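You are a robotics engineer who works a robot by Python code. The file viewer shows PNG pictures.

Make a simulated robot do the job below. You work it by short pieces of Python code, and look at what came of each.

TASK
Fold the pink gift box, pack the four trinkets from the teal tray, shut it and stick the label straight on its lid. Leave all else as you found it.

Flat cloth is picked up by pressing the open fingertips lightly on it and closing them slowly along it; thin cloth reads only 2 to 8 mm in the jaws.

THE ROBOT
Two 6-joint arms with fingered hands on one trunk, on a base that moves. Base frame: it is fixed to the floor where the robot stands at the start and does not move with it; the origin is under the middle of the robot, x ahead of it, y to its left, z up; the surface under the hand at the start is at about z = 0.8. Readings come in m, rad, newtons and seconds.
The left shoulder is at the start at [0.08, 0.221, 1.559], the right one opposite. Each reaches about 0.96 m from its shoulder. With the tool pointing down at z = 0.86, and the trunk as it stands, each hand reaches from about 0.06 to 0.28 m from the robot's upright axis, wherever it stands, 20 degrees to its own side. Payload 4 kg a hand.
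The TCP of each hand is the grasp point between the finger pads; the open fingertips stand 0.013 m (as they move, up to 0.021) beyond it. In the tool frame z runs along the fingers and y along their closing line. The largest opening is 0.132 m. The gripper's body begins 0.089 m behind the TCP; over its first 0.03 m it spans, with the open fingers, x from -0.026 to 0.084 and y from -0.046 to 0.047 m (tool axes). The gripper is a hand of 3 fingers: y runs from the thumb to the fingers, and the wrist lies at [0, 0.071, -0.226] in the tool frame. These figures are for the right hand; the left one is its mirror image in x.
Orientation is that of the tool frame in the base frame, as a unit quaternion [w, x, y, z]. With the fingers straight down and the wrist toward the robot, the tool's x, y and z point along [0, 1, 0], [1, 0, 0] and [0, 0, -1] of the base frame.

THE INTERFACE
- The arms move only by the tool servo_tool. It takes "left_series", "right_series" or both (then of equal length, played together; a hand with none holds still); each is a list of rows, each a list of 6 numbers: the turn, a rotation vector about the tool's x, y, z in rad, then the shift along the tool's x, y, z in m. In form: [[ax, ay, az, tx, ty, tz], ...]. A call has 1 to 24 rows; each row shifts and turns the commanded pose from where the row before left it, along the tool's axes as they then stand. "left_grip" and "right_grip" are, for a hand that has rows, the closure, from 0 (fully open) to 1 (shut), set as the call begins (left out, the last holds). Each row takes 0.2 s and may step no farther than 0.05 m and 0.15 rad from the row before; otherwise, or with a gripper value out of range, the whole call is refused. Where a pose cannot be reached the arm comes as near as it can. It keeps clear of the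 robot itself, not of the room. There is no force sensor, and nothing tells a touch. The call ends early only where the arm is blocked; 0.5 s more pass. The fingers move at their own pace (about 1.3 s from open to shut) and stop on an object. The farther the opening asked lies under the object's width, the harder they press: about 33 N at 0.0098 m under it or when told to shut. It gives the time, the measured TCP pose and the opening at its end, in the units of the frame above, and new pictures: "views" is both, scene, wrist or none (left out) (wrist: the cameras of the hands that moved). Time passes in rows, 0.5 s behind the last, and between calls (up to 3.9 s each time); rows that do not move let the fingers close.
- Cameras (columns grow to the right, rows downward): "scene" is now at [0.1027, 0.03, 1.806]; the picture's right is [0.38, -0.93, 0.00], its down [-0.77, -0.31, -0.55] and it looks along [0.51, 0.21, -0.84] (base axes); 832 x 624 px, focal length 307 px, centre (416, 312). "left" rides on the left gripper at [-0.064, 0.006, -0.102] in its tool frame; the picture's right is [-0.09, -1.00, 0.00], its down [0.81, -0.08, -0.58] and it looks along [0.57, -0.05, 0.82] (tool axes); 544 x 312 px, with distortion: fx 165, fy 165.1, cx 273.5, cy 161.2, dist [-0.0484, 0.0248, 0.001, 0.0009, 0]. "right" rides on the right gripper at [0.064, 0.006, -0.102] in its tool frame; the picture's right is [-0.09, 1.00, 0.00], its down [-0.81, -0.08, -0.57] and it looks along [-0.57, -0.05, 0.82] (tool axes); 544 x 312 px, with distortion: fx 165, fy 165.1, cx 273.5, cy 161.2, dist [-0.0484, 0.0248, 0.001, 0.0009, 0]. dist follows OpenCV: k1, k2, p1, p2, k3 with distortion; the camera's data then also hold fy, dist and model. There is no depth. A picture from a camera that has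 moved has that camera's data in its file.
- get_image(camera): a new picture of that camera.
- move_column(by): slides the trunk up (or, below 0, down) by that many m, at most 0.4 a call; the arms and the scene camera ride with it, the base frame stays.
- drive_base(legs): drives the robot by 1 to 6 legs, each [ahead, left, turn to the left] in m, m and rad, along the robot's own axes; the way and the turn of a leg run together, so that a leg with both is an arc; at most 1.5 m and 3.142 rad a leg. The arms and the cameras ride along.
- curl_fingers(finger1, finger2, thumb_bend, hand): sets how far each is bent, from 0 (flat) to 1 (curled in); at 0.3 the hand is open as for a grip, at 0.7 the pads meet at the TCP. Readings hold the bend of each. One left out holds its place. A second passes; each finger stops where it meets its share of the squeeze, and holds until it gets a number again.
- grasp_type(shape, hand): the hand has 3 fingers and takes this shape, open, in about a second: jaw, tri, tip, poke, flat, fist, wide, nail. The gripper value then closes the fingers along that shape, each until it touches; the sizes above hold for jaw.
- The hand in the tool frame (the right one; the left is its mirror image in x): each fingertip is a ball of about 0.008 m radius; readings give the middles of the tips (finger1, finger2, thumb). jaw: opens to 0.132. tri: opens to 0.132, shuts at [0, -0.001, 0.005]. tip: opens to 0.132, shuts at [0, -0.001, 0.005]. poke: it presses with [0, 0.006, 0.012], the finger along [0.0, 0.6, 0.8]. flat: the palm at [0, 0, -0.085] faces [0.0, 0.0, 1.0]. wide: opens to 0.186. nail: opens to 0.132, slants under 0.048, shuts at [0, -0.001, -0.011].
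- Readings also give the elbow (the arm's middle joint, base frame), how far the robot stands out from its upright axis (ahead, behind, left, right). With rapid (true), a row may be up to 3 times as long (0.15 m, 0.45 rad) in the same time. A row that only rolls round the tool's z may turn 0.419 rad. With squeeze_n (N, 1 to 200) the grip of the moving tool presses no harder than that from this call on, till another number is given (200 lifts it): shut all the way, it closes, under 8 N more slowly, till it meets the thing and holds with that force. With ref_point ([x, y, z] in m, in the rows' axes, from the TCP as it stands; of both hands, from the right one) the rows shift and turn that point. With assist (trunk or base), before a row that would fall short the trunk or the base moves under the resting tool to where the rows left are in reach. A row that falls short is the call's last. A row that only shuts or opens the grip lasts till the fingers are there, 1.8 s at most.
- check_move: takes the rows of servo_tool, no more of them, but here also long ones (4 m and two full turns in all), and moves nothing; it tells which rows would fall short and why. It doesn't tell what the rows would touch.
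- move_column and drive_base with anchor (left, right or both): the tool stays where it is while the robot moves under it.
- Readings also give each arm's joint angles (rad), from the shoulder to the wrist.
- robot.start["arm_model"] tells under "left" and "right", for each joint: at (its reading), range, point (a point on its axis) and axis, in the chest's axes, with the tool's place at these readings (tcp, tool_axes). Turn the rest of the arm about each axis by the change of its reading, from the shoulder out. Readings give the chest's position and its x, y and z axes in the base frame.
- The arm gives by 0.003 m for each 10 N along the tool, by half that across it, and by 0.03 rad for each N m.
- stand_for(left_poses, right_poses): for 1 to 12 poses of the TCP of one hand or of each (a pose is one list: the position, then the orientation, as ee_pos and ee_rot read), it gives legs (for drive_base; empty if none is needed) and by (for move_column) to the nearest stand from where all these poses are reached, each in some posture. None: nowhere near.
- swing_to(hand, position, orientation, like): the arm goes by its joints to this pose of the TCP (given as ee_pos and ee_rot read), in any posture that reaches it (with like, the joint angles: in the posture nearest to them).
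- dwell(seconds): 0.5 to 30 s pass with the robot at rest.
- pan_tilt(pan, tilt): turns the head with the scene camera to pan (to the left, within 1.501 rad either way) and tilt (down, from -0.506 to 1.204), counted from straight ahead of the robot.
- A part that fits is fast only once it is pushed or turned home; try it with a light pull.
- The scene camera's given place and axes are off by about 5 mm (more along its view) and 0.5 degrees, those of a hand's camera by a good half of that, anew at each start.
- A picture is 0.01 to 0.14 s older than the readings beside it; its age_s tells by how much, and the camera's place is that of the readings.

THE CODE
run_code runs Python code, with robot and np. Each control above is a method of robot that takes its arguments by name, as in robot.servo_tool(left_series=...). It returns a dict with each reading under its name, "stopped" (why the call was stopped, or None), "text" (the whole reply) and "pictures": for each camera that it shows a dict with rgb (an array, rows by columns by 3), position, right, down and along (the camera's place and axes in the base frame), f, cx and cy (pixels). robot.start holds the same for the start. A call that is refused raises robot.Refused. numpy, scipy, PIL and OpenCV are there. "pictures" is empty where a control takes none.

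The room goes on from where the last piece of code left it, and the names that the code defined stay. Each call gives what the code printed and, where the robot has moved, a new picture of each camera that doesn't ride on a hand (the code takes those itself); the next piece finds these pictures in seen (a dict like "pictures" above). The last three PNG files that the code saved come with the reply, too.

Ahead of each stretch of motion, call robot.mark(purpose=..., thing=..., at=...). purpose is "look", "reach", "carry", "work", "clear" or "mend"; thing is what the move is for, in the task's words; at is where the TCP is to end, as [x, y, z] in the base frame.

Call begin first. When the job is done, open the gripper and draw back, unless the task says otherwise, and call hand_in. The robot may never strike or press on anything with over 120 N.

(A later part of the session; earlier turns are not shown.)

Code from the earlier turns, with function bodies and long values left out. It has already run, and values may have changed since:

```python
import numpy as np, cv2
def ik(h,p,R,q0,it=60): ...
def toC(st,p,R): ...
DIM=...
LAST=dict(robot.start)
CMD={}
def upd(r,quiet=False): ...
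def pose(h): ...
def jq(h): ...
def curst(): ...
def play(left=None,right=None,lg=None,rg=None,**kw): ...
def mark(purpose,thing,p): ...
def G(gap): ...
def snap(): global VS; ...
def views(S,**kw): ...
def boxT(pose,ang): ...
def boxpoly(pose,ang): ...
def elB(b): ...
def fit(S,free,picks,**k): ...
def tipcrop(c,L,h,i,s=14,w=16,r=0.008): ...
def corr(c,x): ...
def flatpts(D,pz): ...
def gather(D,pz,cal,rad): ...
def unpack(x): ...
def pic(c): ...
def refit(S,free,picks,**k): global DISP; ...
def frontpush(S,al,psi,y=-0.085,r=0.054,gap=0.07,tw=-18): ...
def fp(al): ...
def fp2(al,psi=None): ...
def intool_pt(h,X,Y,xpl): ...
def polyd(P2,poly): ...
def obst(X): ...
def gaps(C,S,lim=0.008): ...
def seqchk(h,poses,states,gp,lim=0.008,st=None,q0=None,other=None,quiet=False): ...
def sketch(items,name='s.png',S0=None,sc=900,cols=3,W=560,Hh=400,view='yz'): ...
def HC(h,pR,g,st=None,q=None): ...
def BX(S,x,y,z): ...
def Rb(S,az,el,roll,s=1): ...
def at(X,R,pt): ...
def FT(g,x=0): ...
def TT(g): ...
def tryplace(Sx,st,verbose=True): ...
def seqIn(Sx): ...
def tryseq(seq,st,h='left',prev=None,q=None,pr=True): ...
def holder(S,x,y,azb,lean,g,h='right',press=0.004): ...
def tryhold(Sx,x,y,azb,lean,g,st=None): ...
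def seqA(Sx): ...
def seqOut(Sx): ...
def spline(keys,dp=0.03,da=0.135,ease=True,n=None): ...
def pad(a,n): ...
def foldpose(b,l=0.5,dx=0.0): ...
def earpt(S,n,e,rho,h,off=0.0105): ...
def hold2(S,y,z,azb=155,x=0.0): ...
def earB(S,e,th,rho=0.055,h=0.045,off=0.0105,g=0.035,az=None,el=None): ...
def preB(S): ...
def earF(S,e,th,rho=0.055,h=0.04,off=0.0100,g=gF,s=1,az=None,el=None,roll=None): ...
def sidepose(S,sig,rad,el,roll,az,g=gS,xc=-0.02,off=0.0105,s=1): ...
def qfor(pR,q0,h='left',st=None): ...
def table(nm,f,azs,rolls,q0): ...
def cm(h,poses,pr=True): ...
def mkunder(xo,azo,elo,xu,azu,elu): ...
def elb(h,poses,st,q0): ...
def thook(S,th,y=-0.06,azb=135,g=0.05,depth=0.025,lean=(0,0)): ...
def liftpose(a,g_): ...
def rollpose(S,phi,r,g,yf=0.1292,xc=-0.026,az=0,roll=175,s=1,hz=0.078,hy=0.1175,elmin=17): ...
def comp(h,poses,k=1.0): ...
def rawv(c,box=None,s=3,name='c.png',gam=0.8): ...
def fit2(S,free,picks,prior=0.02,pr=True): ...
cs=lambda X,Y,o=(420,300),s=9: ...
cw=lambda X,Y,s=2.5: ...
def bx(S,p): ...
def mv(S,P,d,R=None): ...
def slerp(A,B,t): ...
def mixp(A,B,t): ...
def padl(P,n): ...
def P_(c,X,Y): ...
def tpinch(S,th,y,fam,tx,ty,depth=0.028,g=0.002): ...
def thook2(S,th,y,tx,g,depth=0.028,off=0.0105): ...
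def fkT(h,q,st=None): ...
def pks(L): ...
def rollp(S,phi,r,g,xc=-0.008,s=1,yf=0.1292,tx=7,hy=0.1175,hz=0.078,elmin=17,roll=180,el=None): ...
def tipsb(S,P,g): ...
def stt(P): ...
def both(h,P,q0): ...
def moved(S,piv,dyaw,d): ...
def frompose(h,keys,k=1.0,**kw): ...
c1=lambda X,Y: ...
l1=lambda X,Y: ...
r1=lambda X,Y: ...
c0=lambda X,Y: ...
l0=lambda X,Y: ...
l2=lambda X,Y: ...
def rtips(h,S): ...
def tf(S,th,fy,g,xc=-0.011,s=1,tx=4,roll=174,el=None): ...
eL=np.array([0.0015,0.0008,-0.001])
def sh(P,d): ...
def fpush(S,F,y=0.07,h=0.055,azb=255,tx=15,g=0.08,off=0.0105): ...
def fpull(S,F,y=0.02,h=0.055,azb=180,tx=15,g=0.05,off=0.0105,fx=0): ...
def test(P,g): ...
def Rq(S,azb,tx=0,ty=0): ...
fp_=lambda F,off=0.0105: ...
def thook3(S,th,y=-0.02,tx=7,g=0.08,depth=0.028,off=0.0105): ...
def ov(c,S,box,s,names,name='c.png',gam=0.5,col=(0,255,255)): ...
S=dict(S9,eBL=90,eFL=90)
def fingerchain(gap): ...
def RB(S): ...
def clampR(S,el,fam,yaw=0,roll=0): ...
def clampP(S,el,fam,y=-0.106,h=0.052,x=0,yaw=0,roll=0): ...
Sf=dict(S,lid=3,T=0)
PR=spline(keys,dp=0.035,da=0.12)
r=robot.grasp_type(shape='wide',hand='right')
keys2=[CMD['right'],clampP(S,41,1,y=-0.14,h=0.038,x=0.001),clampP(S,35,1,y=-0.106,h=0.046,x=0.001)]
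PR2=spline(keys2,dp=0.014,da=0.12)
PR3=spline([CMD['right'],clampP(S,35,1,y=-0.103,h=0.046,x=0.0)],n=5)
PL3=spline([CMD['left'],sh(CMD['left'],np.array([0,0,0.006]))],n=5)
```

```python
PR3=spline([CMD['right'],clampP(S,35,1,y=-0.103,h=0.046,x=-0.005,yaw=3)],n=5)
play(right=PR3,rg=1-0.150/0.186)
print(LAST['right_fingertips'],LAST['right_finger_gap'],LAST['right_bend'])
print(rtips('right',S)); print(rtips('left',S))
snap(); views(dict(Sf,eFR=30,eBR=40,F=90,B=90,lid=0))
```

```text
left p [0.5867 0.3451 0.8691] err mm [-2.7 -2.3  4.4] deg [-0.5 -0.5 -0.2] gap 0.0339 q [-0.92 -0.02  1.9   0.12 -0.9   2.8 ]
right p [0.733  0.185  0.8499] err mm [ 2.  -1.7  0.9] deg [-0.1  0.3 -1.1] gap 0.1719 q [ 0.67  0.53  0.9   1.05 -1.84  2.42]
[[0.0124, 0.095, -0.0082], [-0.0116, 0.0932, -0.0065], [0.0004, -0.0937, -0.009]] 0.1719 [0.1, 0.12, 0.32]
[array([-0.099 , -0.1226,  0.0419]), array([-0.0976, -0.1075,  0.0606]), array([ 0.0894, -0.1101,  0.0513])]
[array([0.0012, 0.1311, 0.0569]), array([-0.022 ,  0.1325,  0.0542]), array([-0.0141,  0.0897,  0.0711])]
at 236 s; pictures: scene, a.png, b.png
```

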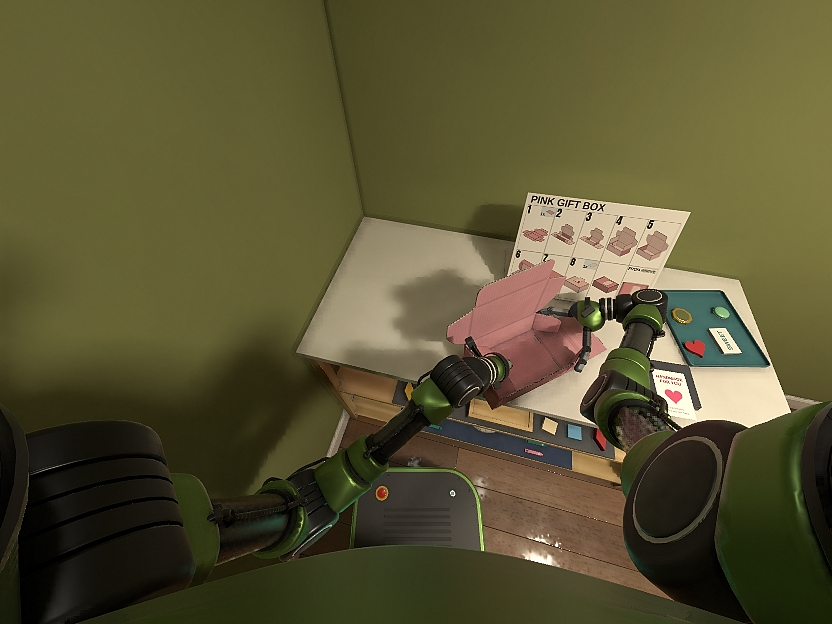

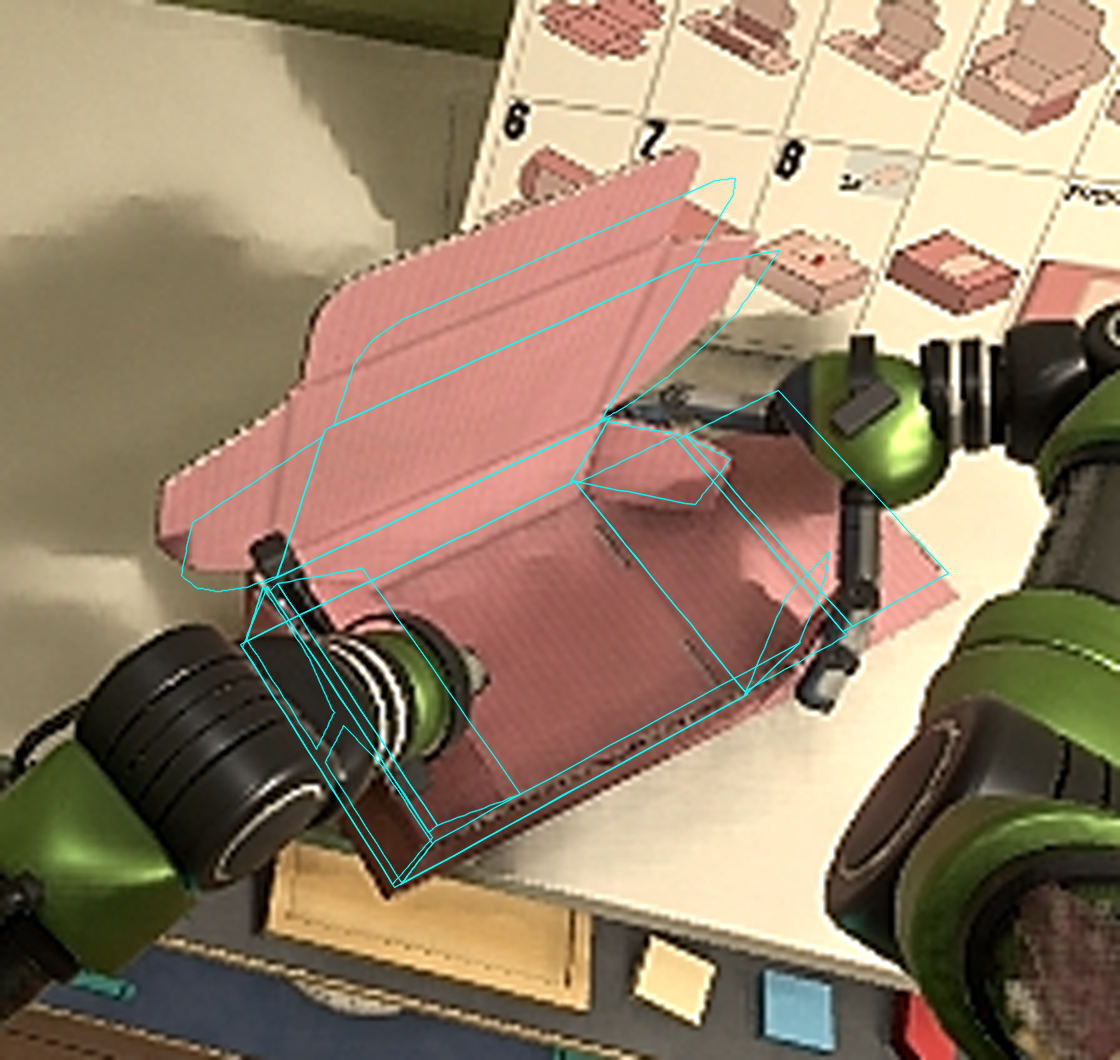

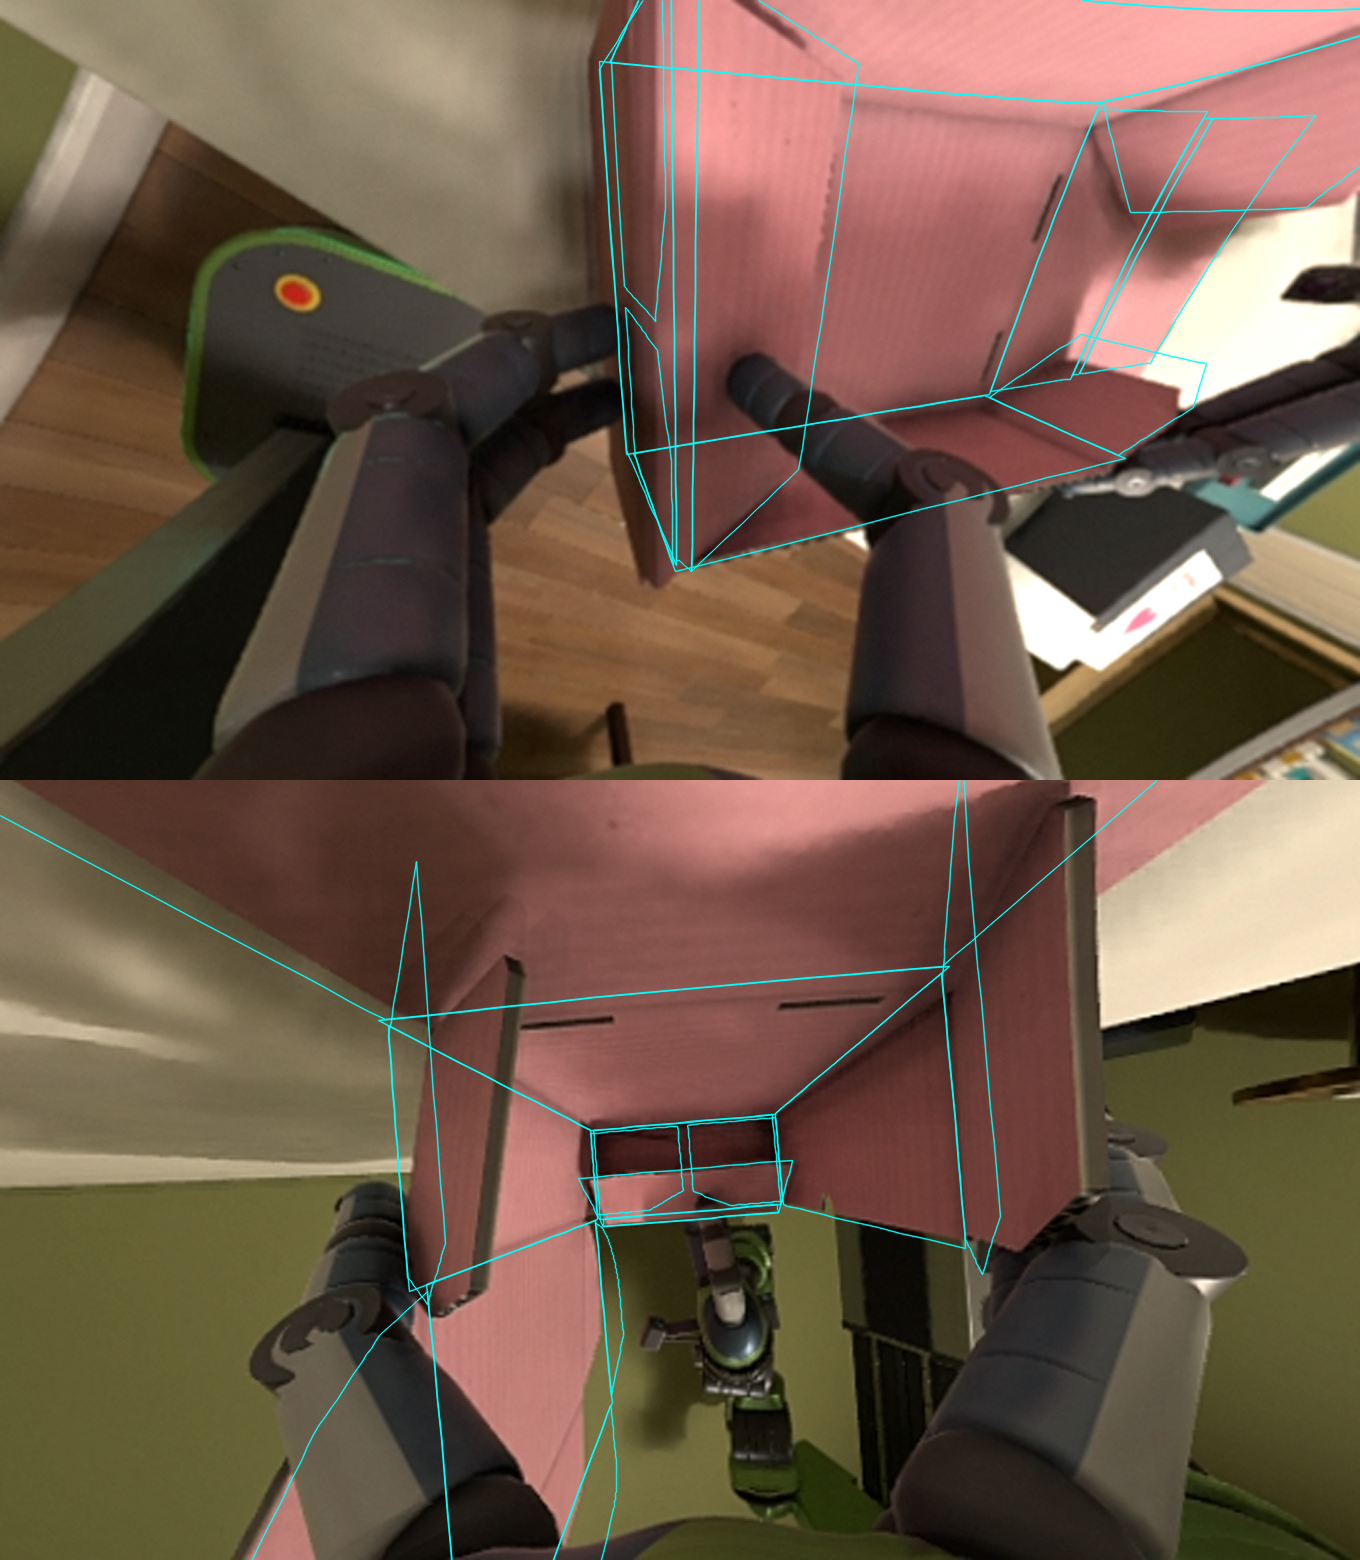

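```python
PL3=spline([CMD['left'],sh(CMD['left'],np.array([0,0,0.008]))],n=4)
PL3=padl(PL3,6)
play(left=PL3)
print(LAST['right_fingertips'],LAST['right_finger_gap'],LAST['right_bend'])
print(rtips('right',S)); print(rtips('left',S))
Sg=moved(dict(Sf,eFR=30,eBR=40,F=90,B=90,lid=0),BX(S,0,0.1,0),-2,np.array([-0.003,0,0]))
snap(); views(Sg)
```

```text
left p [0.5866 0.3477 0.8712] err mm [-2.8  0.3 -1.5] deg [-0.1  0.  -0.3] gap 0.0329 q [-0.92 -0.02  1.91  0.12 -0.92  2.81]
right p [0.7326 0.1848 0.8502] err mm [ 1.6 -1.9  1.2] deg [-0.1  0.1 -0.7] gap 0.1648 q [ 0.67  0.53  0.9   1.05 -1.84  2.42]
[[0.0118, 0.0908, -0.0064], [-0.0116, 0.0887, -0.0047], [-0.0004, -0.0917, -0.0064]] 0.1648 [0.14, 0.16, 0.32]
[array([-0.0953, -0.1212,  0.0414]), array([-0.0937, -0.1063,  0.0596]), array([ 0.0868, -0.1068,  0.051 ])]
[array([0.0031, 0.1344, 0.0592]), array([-0.0205,  0.1347,  0.0566]), array([-0.0116,  0.0921,  0.0717])]
at 238 s; pictures: scene, a.png, b.png
```

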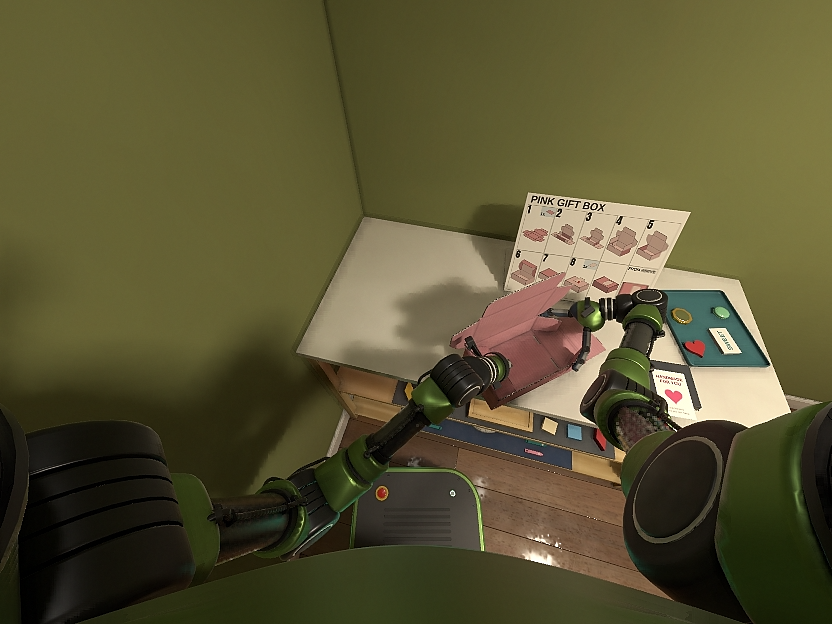

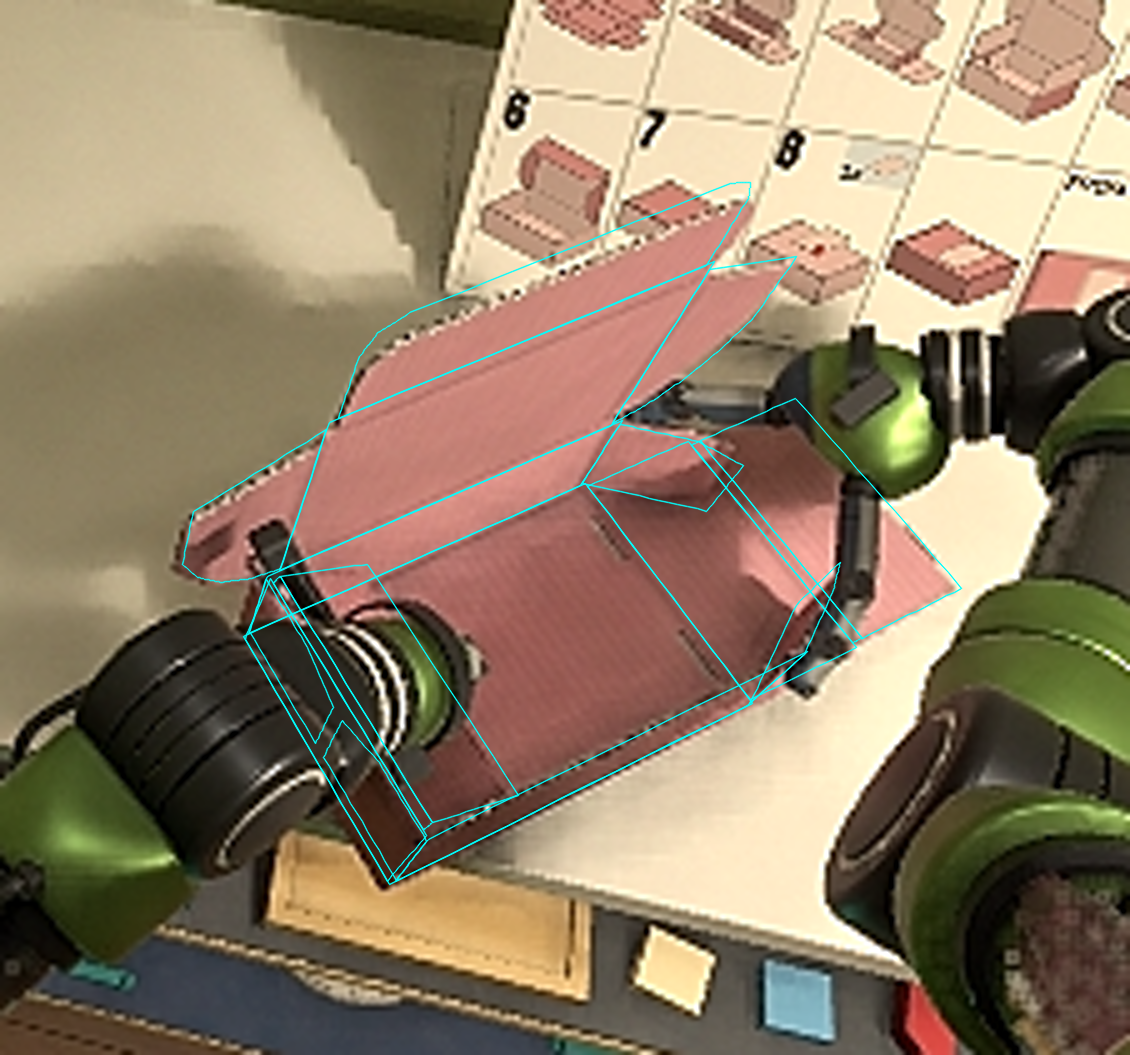

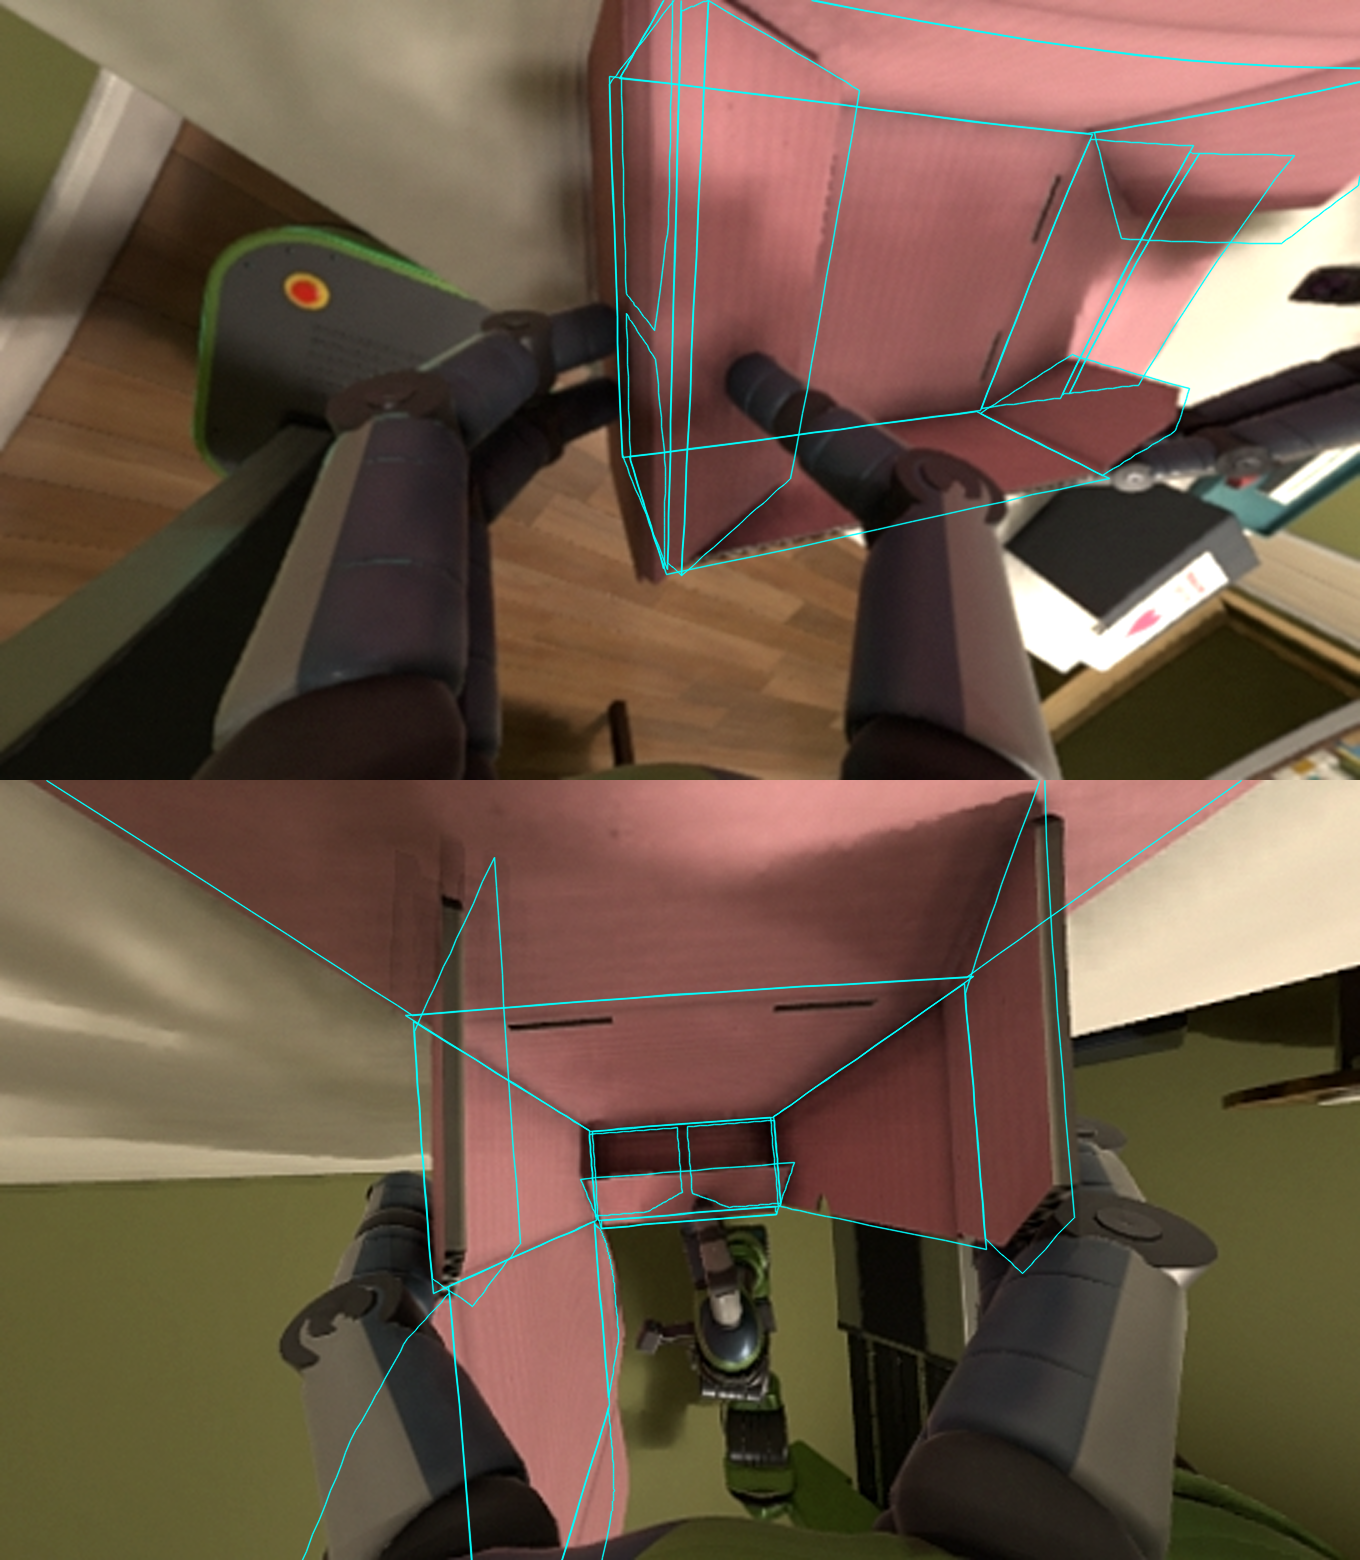

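```python
rawv('left',(200,0,480,260),5,'c.png',0.7)
rawv('right',(130,40,460,240),5,'d.png',0.7)
```

```text
at 238 s; pictures: c.png, d.png
```

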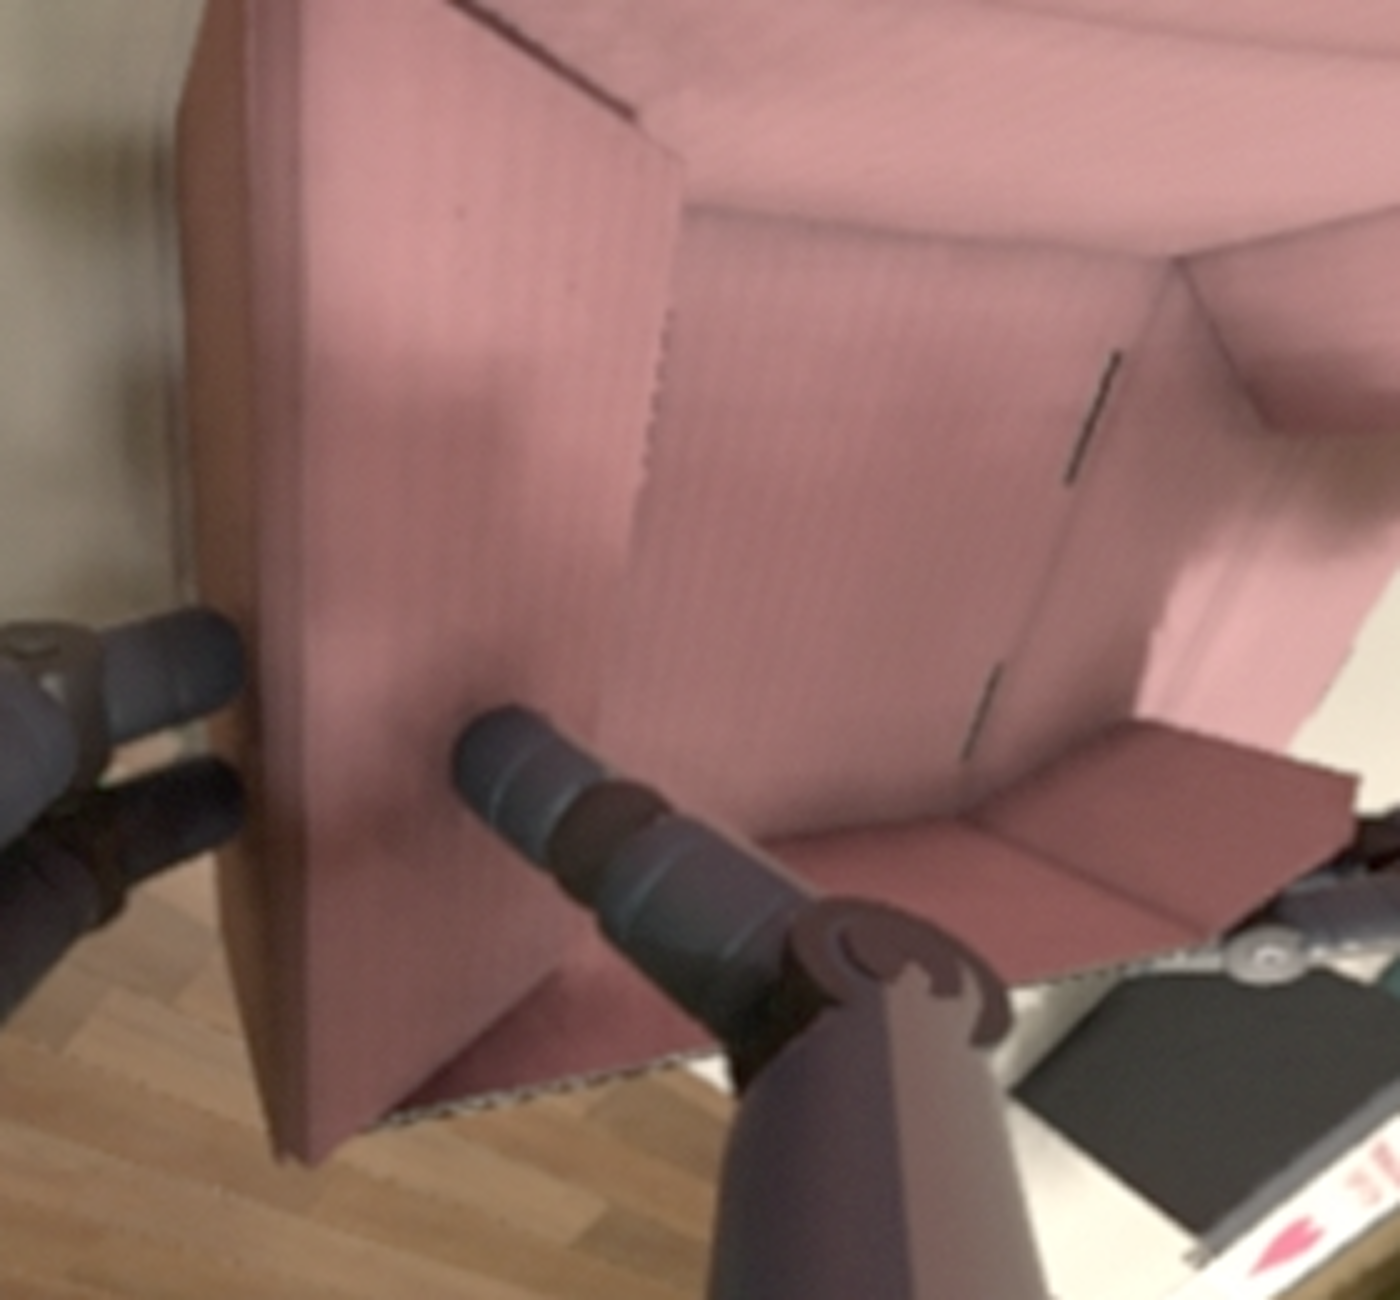

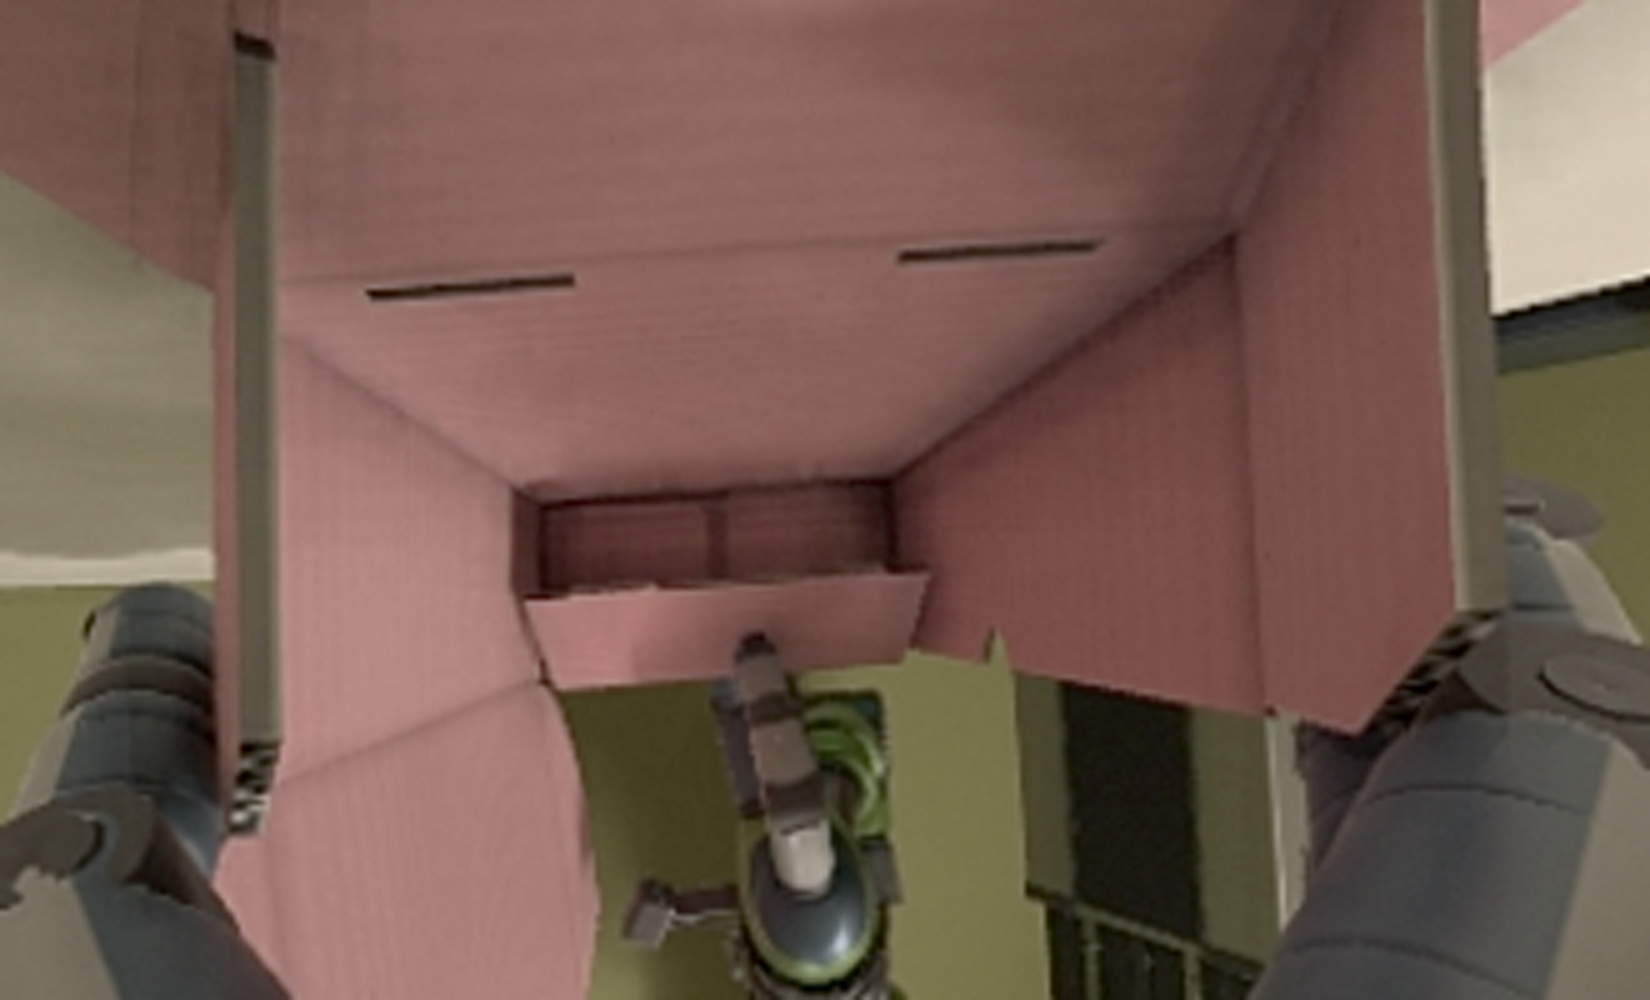

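```python
a_=DIM['a']
pk=[('left','B',(a_,-0.1151),435,52.4),('left','F',(-a_,-0.1151),393,163),('left','F',(-0.1527,-0.1151),443,187.6),
('left','IL',(0.0722,0.2747),337,32),('left','SL',(0.0752,0.1187),235.5,24),
('left','F',('e',(-0.1527,-0.1151),(-0.1527,0.1151)),280,223.6),('left','B',('e',(a_,-0.1151),(a_,0.1151)),340,41.4),
('left','B',('e',(0.1522,-0.1151),(0.1522,0.1151)),400,2),('left','B',('e',(0.1522,-0.1151),(0.1522,0.1151)),478,10.4),
('left','IL',('e',(-0.0722,0.2007),(0.0722,0.2007)),260,20),('left','IL',('e',(-0.0722,0.2007),(0.0722,0.2007)),261,200),
('left','tL',('e',(-0.0722,0.1937),(0.0722,0.1937)),249.4,20),('left','tL',('e',(-0.0722,0.1937),(0.0722,0.1937)),255,220),
('right','F',(-a_,-0.1151),377,86.4),('right','F',(-0.1527,-0.1151),384.4,182.4),('right','F',(-a_,0.1151),308,136.6),('right','B',(a_,0.1151),238,140.6),
('right','IL',(0.0722,0.2747),235,160.2),('right','IL',(-0.0722,0.2747),316.4,154.8),('right','IL',(0.0722,0.2007),241.2,178.4),('right','IL',(-0.0722,0.2007),310.6,172.2),
('right','B',('e',(0.1522,-0.1151),(0.1522,0.1151)),186.6,196),('right','B',('e',(0.1522,-0.1151),(0.1522,0.1151)),238,176.4),('right','B',('e',(a_,-0.1151),(a_,0.1151)),190,109.6)]
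S10=fit2(Sg,['u','v','yaw','F','B','SL','tL','IL'],pk)
print(S10)
print(rtips('left',S10)); print(rtips('right',S10))
```

```text
{'u': 0.6605, 'v': 0.2715, 'yaw': 38.4507, 'F': 91.462, 'B': 87.339, 'SL': 89.1899, 'tL': 36.0976, 'IL': 84.0616} res [-3.  -1.8 -4.8  0.2 -0.8  1.4 -0.3 -1.2  1.2  6.4  0.2 -1.5 -1.2  1.3 -0.5  0.4 -0.3  0.6  0.7 -2.  -0.8  4.2 -0.2 -1.9 -2.9 -0.4 -3.1  0.7 -1.2 -0.4 -0.8 -0.2 -2.2
  0.6 -0.2  1.3 -3. ]
{'u': np.float64(0.6605449365954775), 'v': np.float64(0.27147982028786094), 'z': 0.803, 'yaw': np.float64(38.450675615219275), 'pitch': 0, 'roll': 0, 'F': np.float64(91.46199910745786), 'B': np.float64(87.33895598248161), 'lid': 0, 'dL': np.float64(0.8688737855343969), 'SL': np.float64(89.18985626443423), 'T': 0, 'dR': 0.5, 'eFR': 30, 'eBL': 90, 'eFL': 90, 'tL': np.float64(36.097643008296274), 'IL': np.float64(84.06158146541857), 'eBR': 40}
[array([0.0029, 0.1273, 0.0592]), array([-0.0207,  0.1268,  0.0566]), array([-0.0105,  0.0846,  0.0717])]
[array([-0.0872, -0.1313,  0.0414]), array([-0.0862, -0.1163,  0.0596]), array([ 0.0943, -0.111 ,  0.051 ])]
at 238 s; pictures: none, as the robot has not moved
```

```python
S=dict(S10,B=89.5,lid=3)
def arc(phi,r,off=0.0095,ap=(0.112,0.076)):
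    f=np.radians(phi); return (ap[0]-r*np.sin(f)+off*np.cos(f), ap[1]+r*np.cos(f)+off*np.sin(f))
def info(P,g,S_=None):
    S_=S_ or S
    zb=RB(S_).T@P[1][:,2]
    q,e=ik('left',*toC(curst(),*P),jq('left'))[:2] if isinstance(ik('left',*toC(curst(),*P),jq('left')),tuple) else (ik('left',*toC(curst(),*P),jq('left')),0)
    print('tcp',bx(S_,P[0]),'z',zb,'tips',np.round(tipsb(S_,P,g),4).tolist(),'q',np.round(q,2))
info(pose('left'),0.033)
K=[]
for phi,r,g,roll in [(132,0.031,0.031,174),(145,0.032,0.028,175),(160,0.033,0.021,177),(172,0.034,0.0145,178),(180,0.035,0.0105,179)]:
    P=sh(tf(S,arc(phi,r),0.1285,g,xc=-0.010,tx=7,roll=roll),eL); K.append(P); info(P,g)
```

```text
tcp [-0.0105  0.1056  0.0682] z [ 0.1515 -0.2726 -0.9501] tips [[-0.0202, 0.128, 0.055], [0.0035, 0.1277, 0.0588], [-0.0114, 0.08, 0.0712]] q [-0.91 -0.01  1.91  0.14 -0.92  2.79]
tcp [-0.0063  0.1069  0.0583] z [ 0.1219 -0.2908 -0.949 ] tips [[-0.0151, 0.1286, 0.0452], [0.0086, 0.1271, 0.0487], [-0.0083, 0.0823, 0.0613]] q [-0.87 -0.02  1.88  0.26 -0.9   2.67]
tcp [-0.0068  0.1086  0.0509] z [ 0.1219 -0.3174 -0.9404] tips [[-0.0162, 0.1284, 0.0377], [0.0076, 0.1273, 0.0411], [-0.0083, 0.0856, 0.0542]] q [-0.87 -0.05  1.88  0.26 -0.84  2.68]
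tcp [-0.0078  0.1114  0.0462] z [ 0.1219 -0.2561 -0.9589] tips [[-0.0181, 0.1282, 0.0352], [0.0057, 0.1277, 0.0383], [-0.0083, 0.0915, 0.0472]] q [-0.88 -0.02  1.86  0.19 -0.89  2.76]
tcp [-0.0083  0.1143  0.0428] z [ 0.1219 -0.2304 -0.9654] tips [[-0.019, 0.128, 0.033], [0.0048, 0.1279, 0.036], [-0.0083, 0.0976, 0.0427]] q [-0.89 -0.02  1.85  0.17 -0.91  2.79]
tcp [-0.0086  0.117   0.0391] z [ 0.1219 -0.3233 -0.9384] tips [[-0.0196, 0.1276, 0.0287], [0.0042, 0.1282, 0.0316], [-0.0083, 0.1022, 0.04]] q [-0.88 -0.08  1.87  0.21 -0.77  2.77]
at 238 s; pictures: none, as the robot has not moved
```

```python
PL=spline([CMD['left'],K[0],K[1]],n=6)
cm('left',PL)
mark('work','pink gift box',PL[-1][0])
play(left=PL,lg=G(0.028))
print(LAST['left_fingertips'],LAST['left_bend'],LAST['right_finger_gap'])
print(rtips('left',S))
snap(); views(dict(S,tL=65,IL=80))
```

```text
CM: every row is in reach
left p [0.5852 0.3521 0.8556] err mm [-2.5 -0.2  1.7] deg [ 0.3  0.2 -0.4] gap 0.0264 q [-0.88 -0.05  1.89  0.25 -0.84  2.69]
right p [0.7322 0.1844 0.8505] err mm [ 1.3 -2.3  1.5] deg [-0.1  0.1 -0.7] gap 0.1601 q [ 0.67  0.53  0.9   1.05 -1.84  2.42]
[[-0.012, 0.0197, 0.0044], [0.0117, 0.0181, 0.0041], [-0.0002, -0.0182, 0.0021]] [0.63, 0.64, 0.63] 0.1601
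[array([0.0053, 0.1267, 0.0442]), array([-0.0183,  0.1265,  0.0416]), array([-0.0101,  0.0921,  0.0562])]
at 241 s; pictures: scene, a.png, b.png
```

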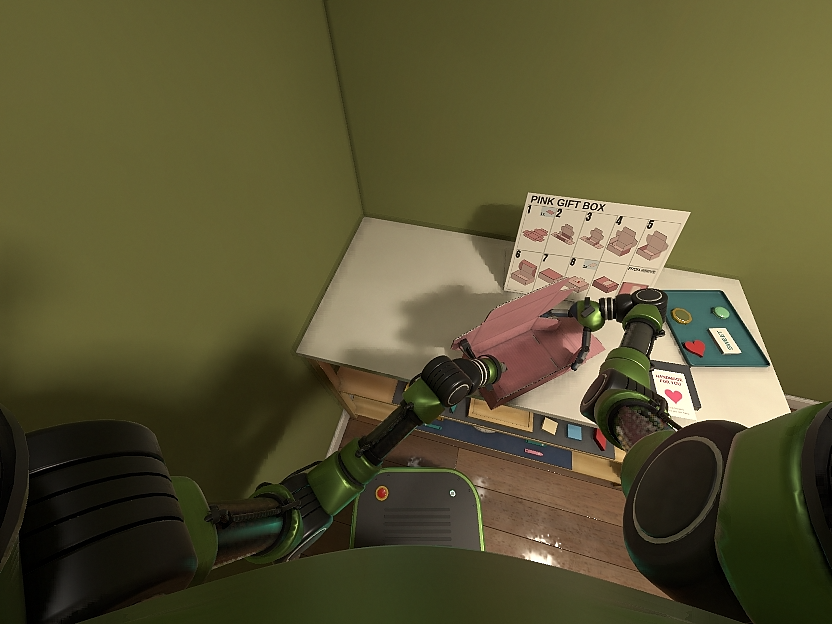

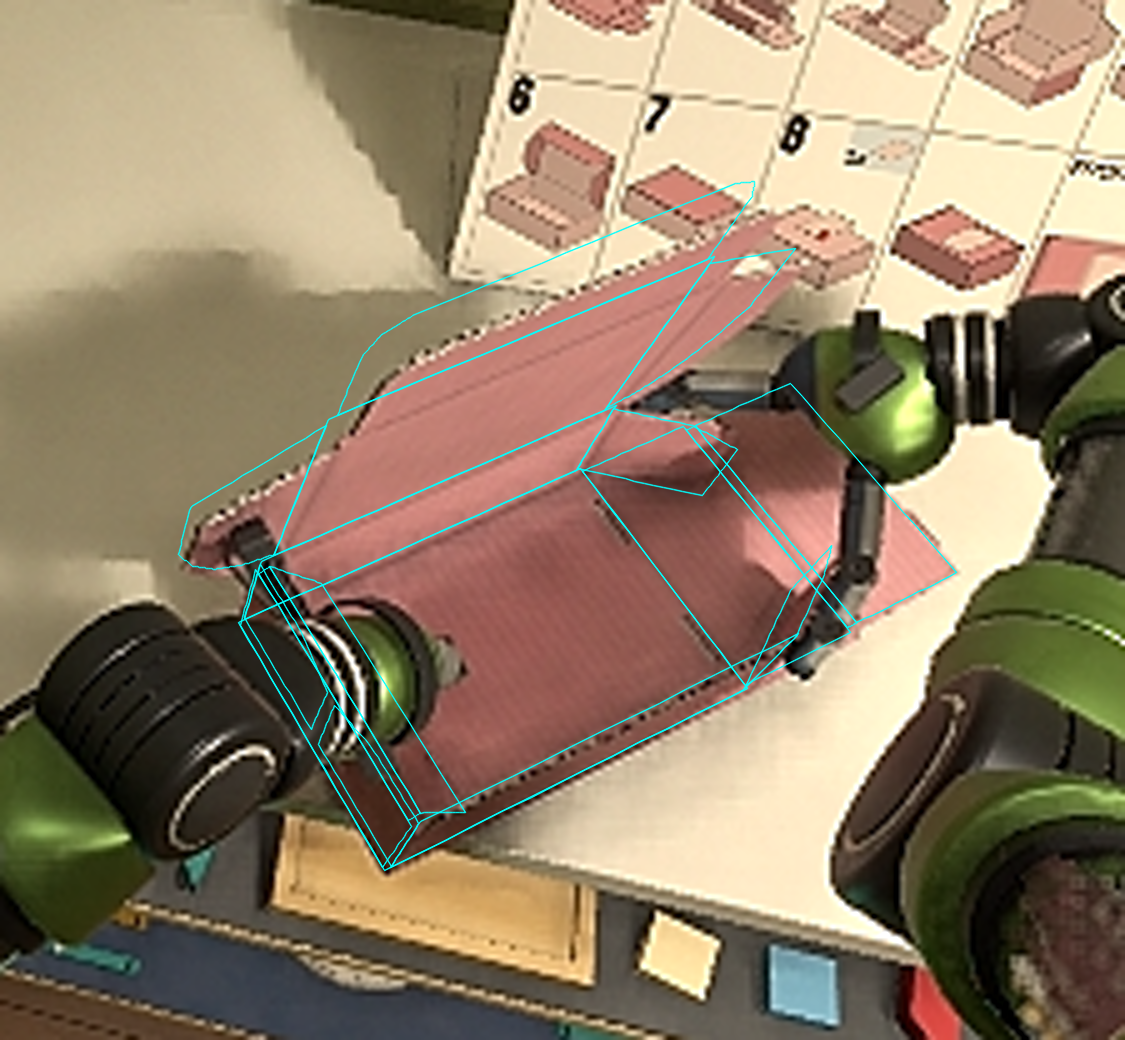

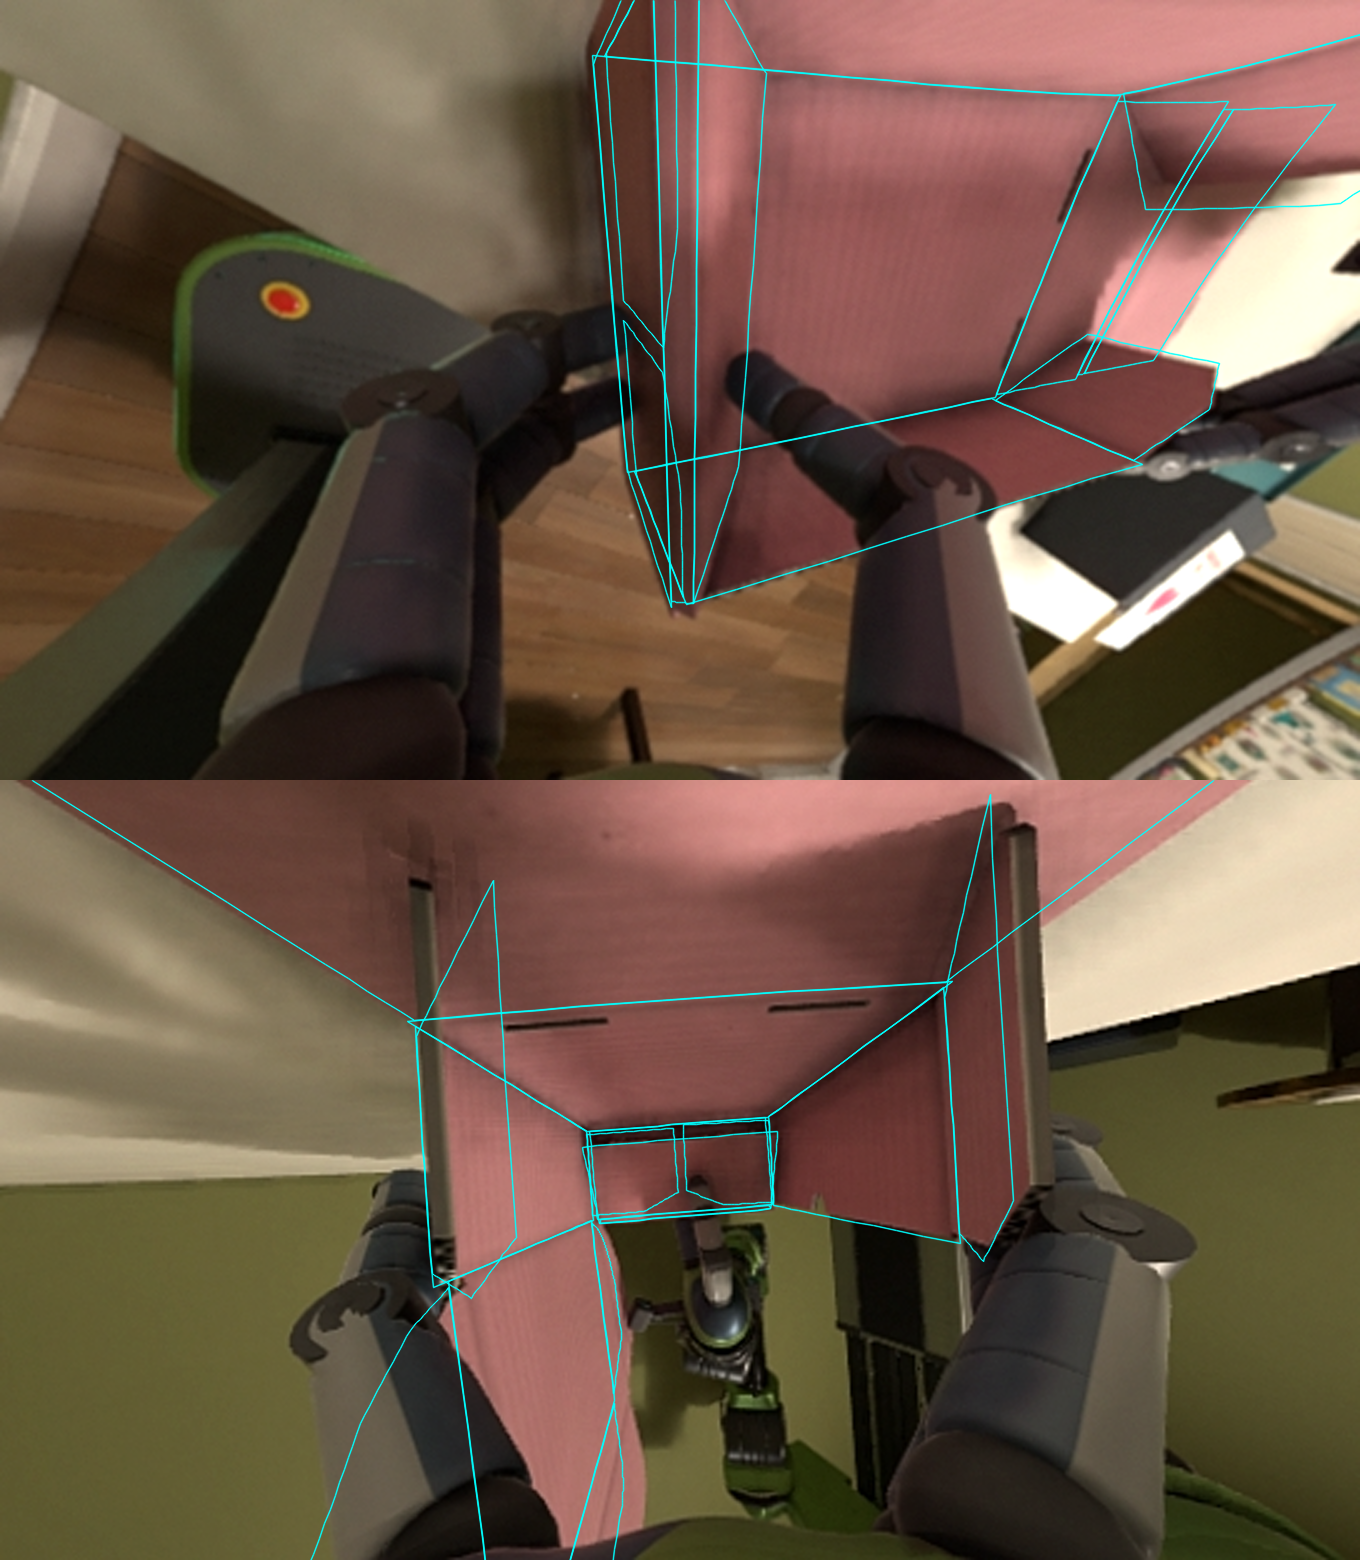

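```python
K=[]
for phi,r,g,roll in [(162,0.034,0.0205,177),(172,0.036,0.0145,178),(180,0.038,0.0115,179)]:
    P=sh(tf(S,arc(phi,r),0.1285,g,xc=-0.012,tx=7,roll=roll),eL); K.append(P); info(P,g)
PL=spline([CMD['left'],K[0]],n=3)
play(left=PL,lg=G(0.020))
print(LAST['left_fingertips'],LAST['left_bend'],LAST['right_finger_gap']); print(rtips('left',S))
PL=spline([CMD['left'],K[1],K[2]],n=4)
play(left=PL,lg=G(0.011))
print(LAST['left_fingertips'],LAST['left_bend'],LAST['right_finger_gap']); print(rtips('left',S))
print(LAST['text'][:300])
snap(); views(dict(S,tL=88,IL=88,B=92,lid=4))
```

```text
tcp [-0.0098  0.1118  0.0442] z [ 0.1219 -0.2741 -0.9539] tips [[-0.0202, 0.1281, 0.033], [0.0036, 0.1277, 0.0361], [-0.0103, 0.0922, 0.0456]] q [-0.88 -0.03  1.86  0.2  -0.86  2.75]
tcp [-0.0103  0.114   0.0415] z [ 0.1219 -0.1899 -0.9742] tips [[-0.021, 0.1281, 0.0323], [0.0028, 0.1279, 0.0353], [-0.0103, 0.0973, 0.0407]] q [-0.9   0.01  1.84  0.14 -0.96  2.81]
tcp [-0.0106  0.1173  0.0346] z [ 0.1219 -0.4065 -0.9055] tips [[-0.0216, 0.1274, 0.0231], [0.0022, 0.1282, 0.0259], [-0.0103, 0.1022, 0.037]] q [-0.87 -0.13  1.87  0.27 -0.64  2.72]
left p [0.582  0.3541 0.8501] err mm [-1.4  1.2  2.9] deg [ 0.2 -0.4 -0. ] gap 0.0208 q [-0.9  -0.04  1.88  0.17 -0.87  2.78]
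right p [0.7322 0.1843 0.8507] err mm [ 1.2 -2.4  1.7] deg [ 0.1  0.2 -0.1] gap 0.1575 q [ 0.67  0.54  0.89  1.04 -1.85  2.41]
[[-0.0126, 0.0155, 0.0037], [0.0116, 0.0146, 0.0033], [0.0004, -0.0127, 0.0009]] [0.66, 0.67, 0.65] 0.1575
[array([0.0036, 0.1272, 0.0411]), array([-0.0204,  0.1269,  0.0384]), array([-0.0111,  0.1011,  0.0496])]
left p [0.577  0.3559 0.8429] err mm [-2.4 -0.8  5.3] deg [ 0.4 -0.  -0.3] gap 0.0189 q [-0.89 -0.13  1.89  0.24 -0.65  2.74]
right p [0.7316 0.1846 0.8494] err mm [ 0.6 -2.1  0.4] deg [-0.   0.2 -0.1] gap 0.1581 q [ 0.67  0.54  0.89  1.04 -1.85  2.41]
[[-0.0122, 0.0111, 0.0022], [0.0123, 0.0112, 0.0019], [0.0007, -0.0143, 0.0016]] [0.7, 0.7, 0.65] 0.1581
[array([-0.0003,  0.1277,  0.0349]), array([-0.0246,  0.1273,  0.0322]), array([-0.0138,  0.1044,  0.0441])]
t: 243.6
left_ee_pos: [0.647, 0.2024, 0.8429]
left_ee_rot: [0.105, -0.205, 0.955, -0.188]
left_finger_gap: 0.0189
left_shape: jaw
left_bend: [0.7, 0.7, 0.65]
left_fingertips: [[-0.0122, 0.0111, 0.0022], [0.0123, 0.0112, 0.0019], [0.0007, -0.0143, 0.0016]]
left_joint angles: [-0.888, -0.131, 0.0, 1.8
at 244 s; pictures: scene, a.png, b.png
```

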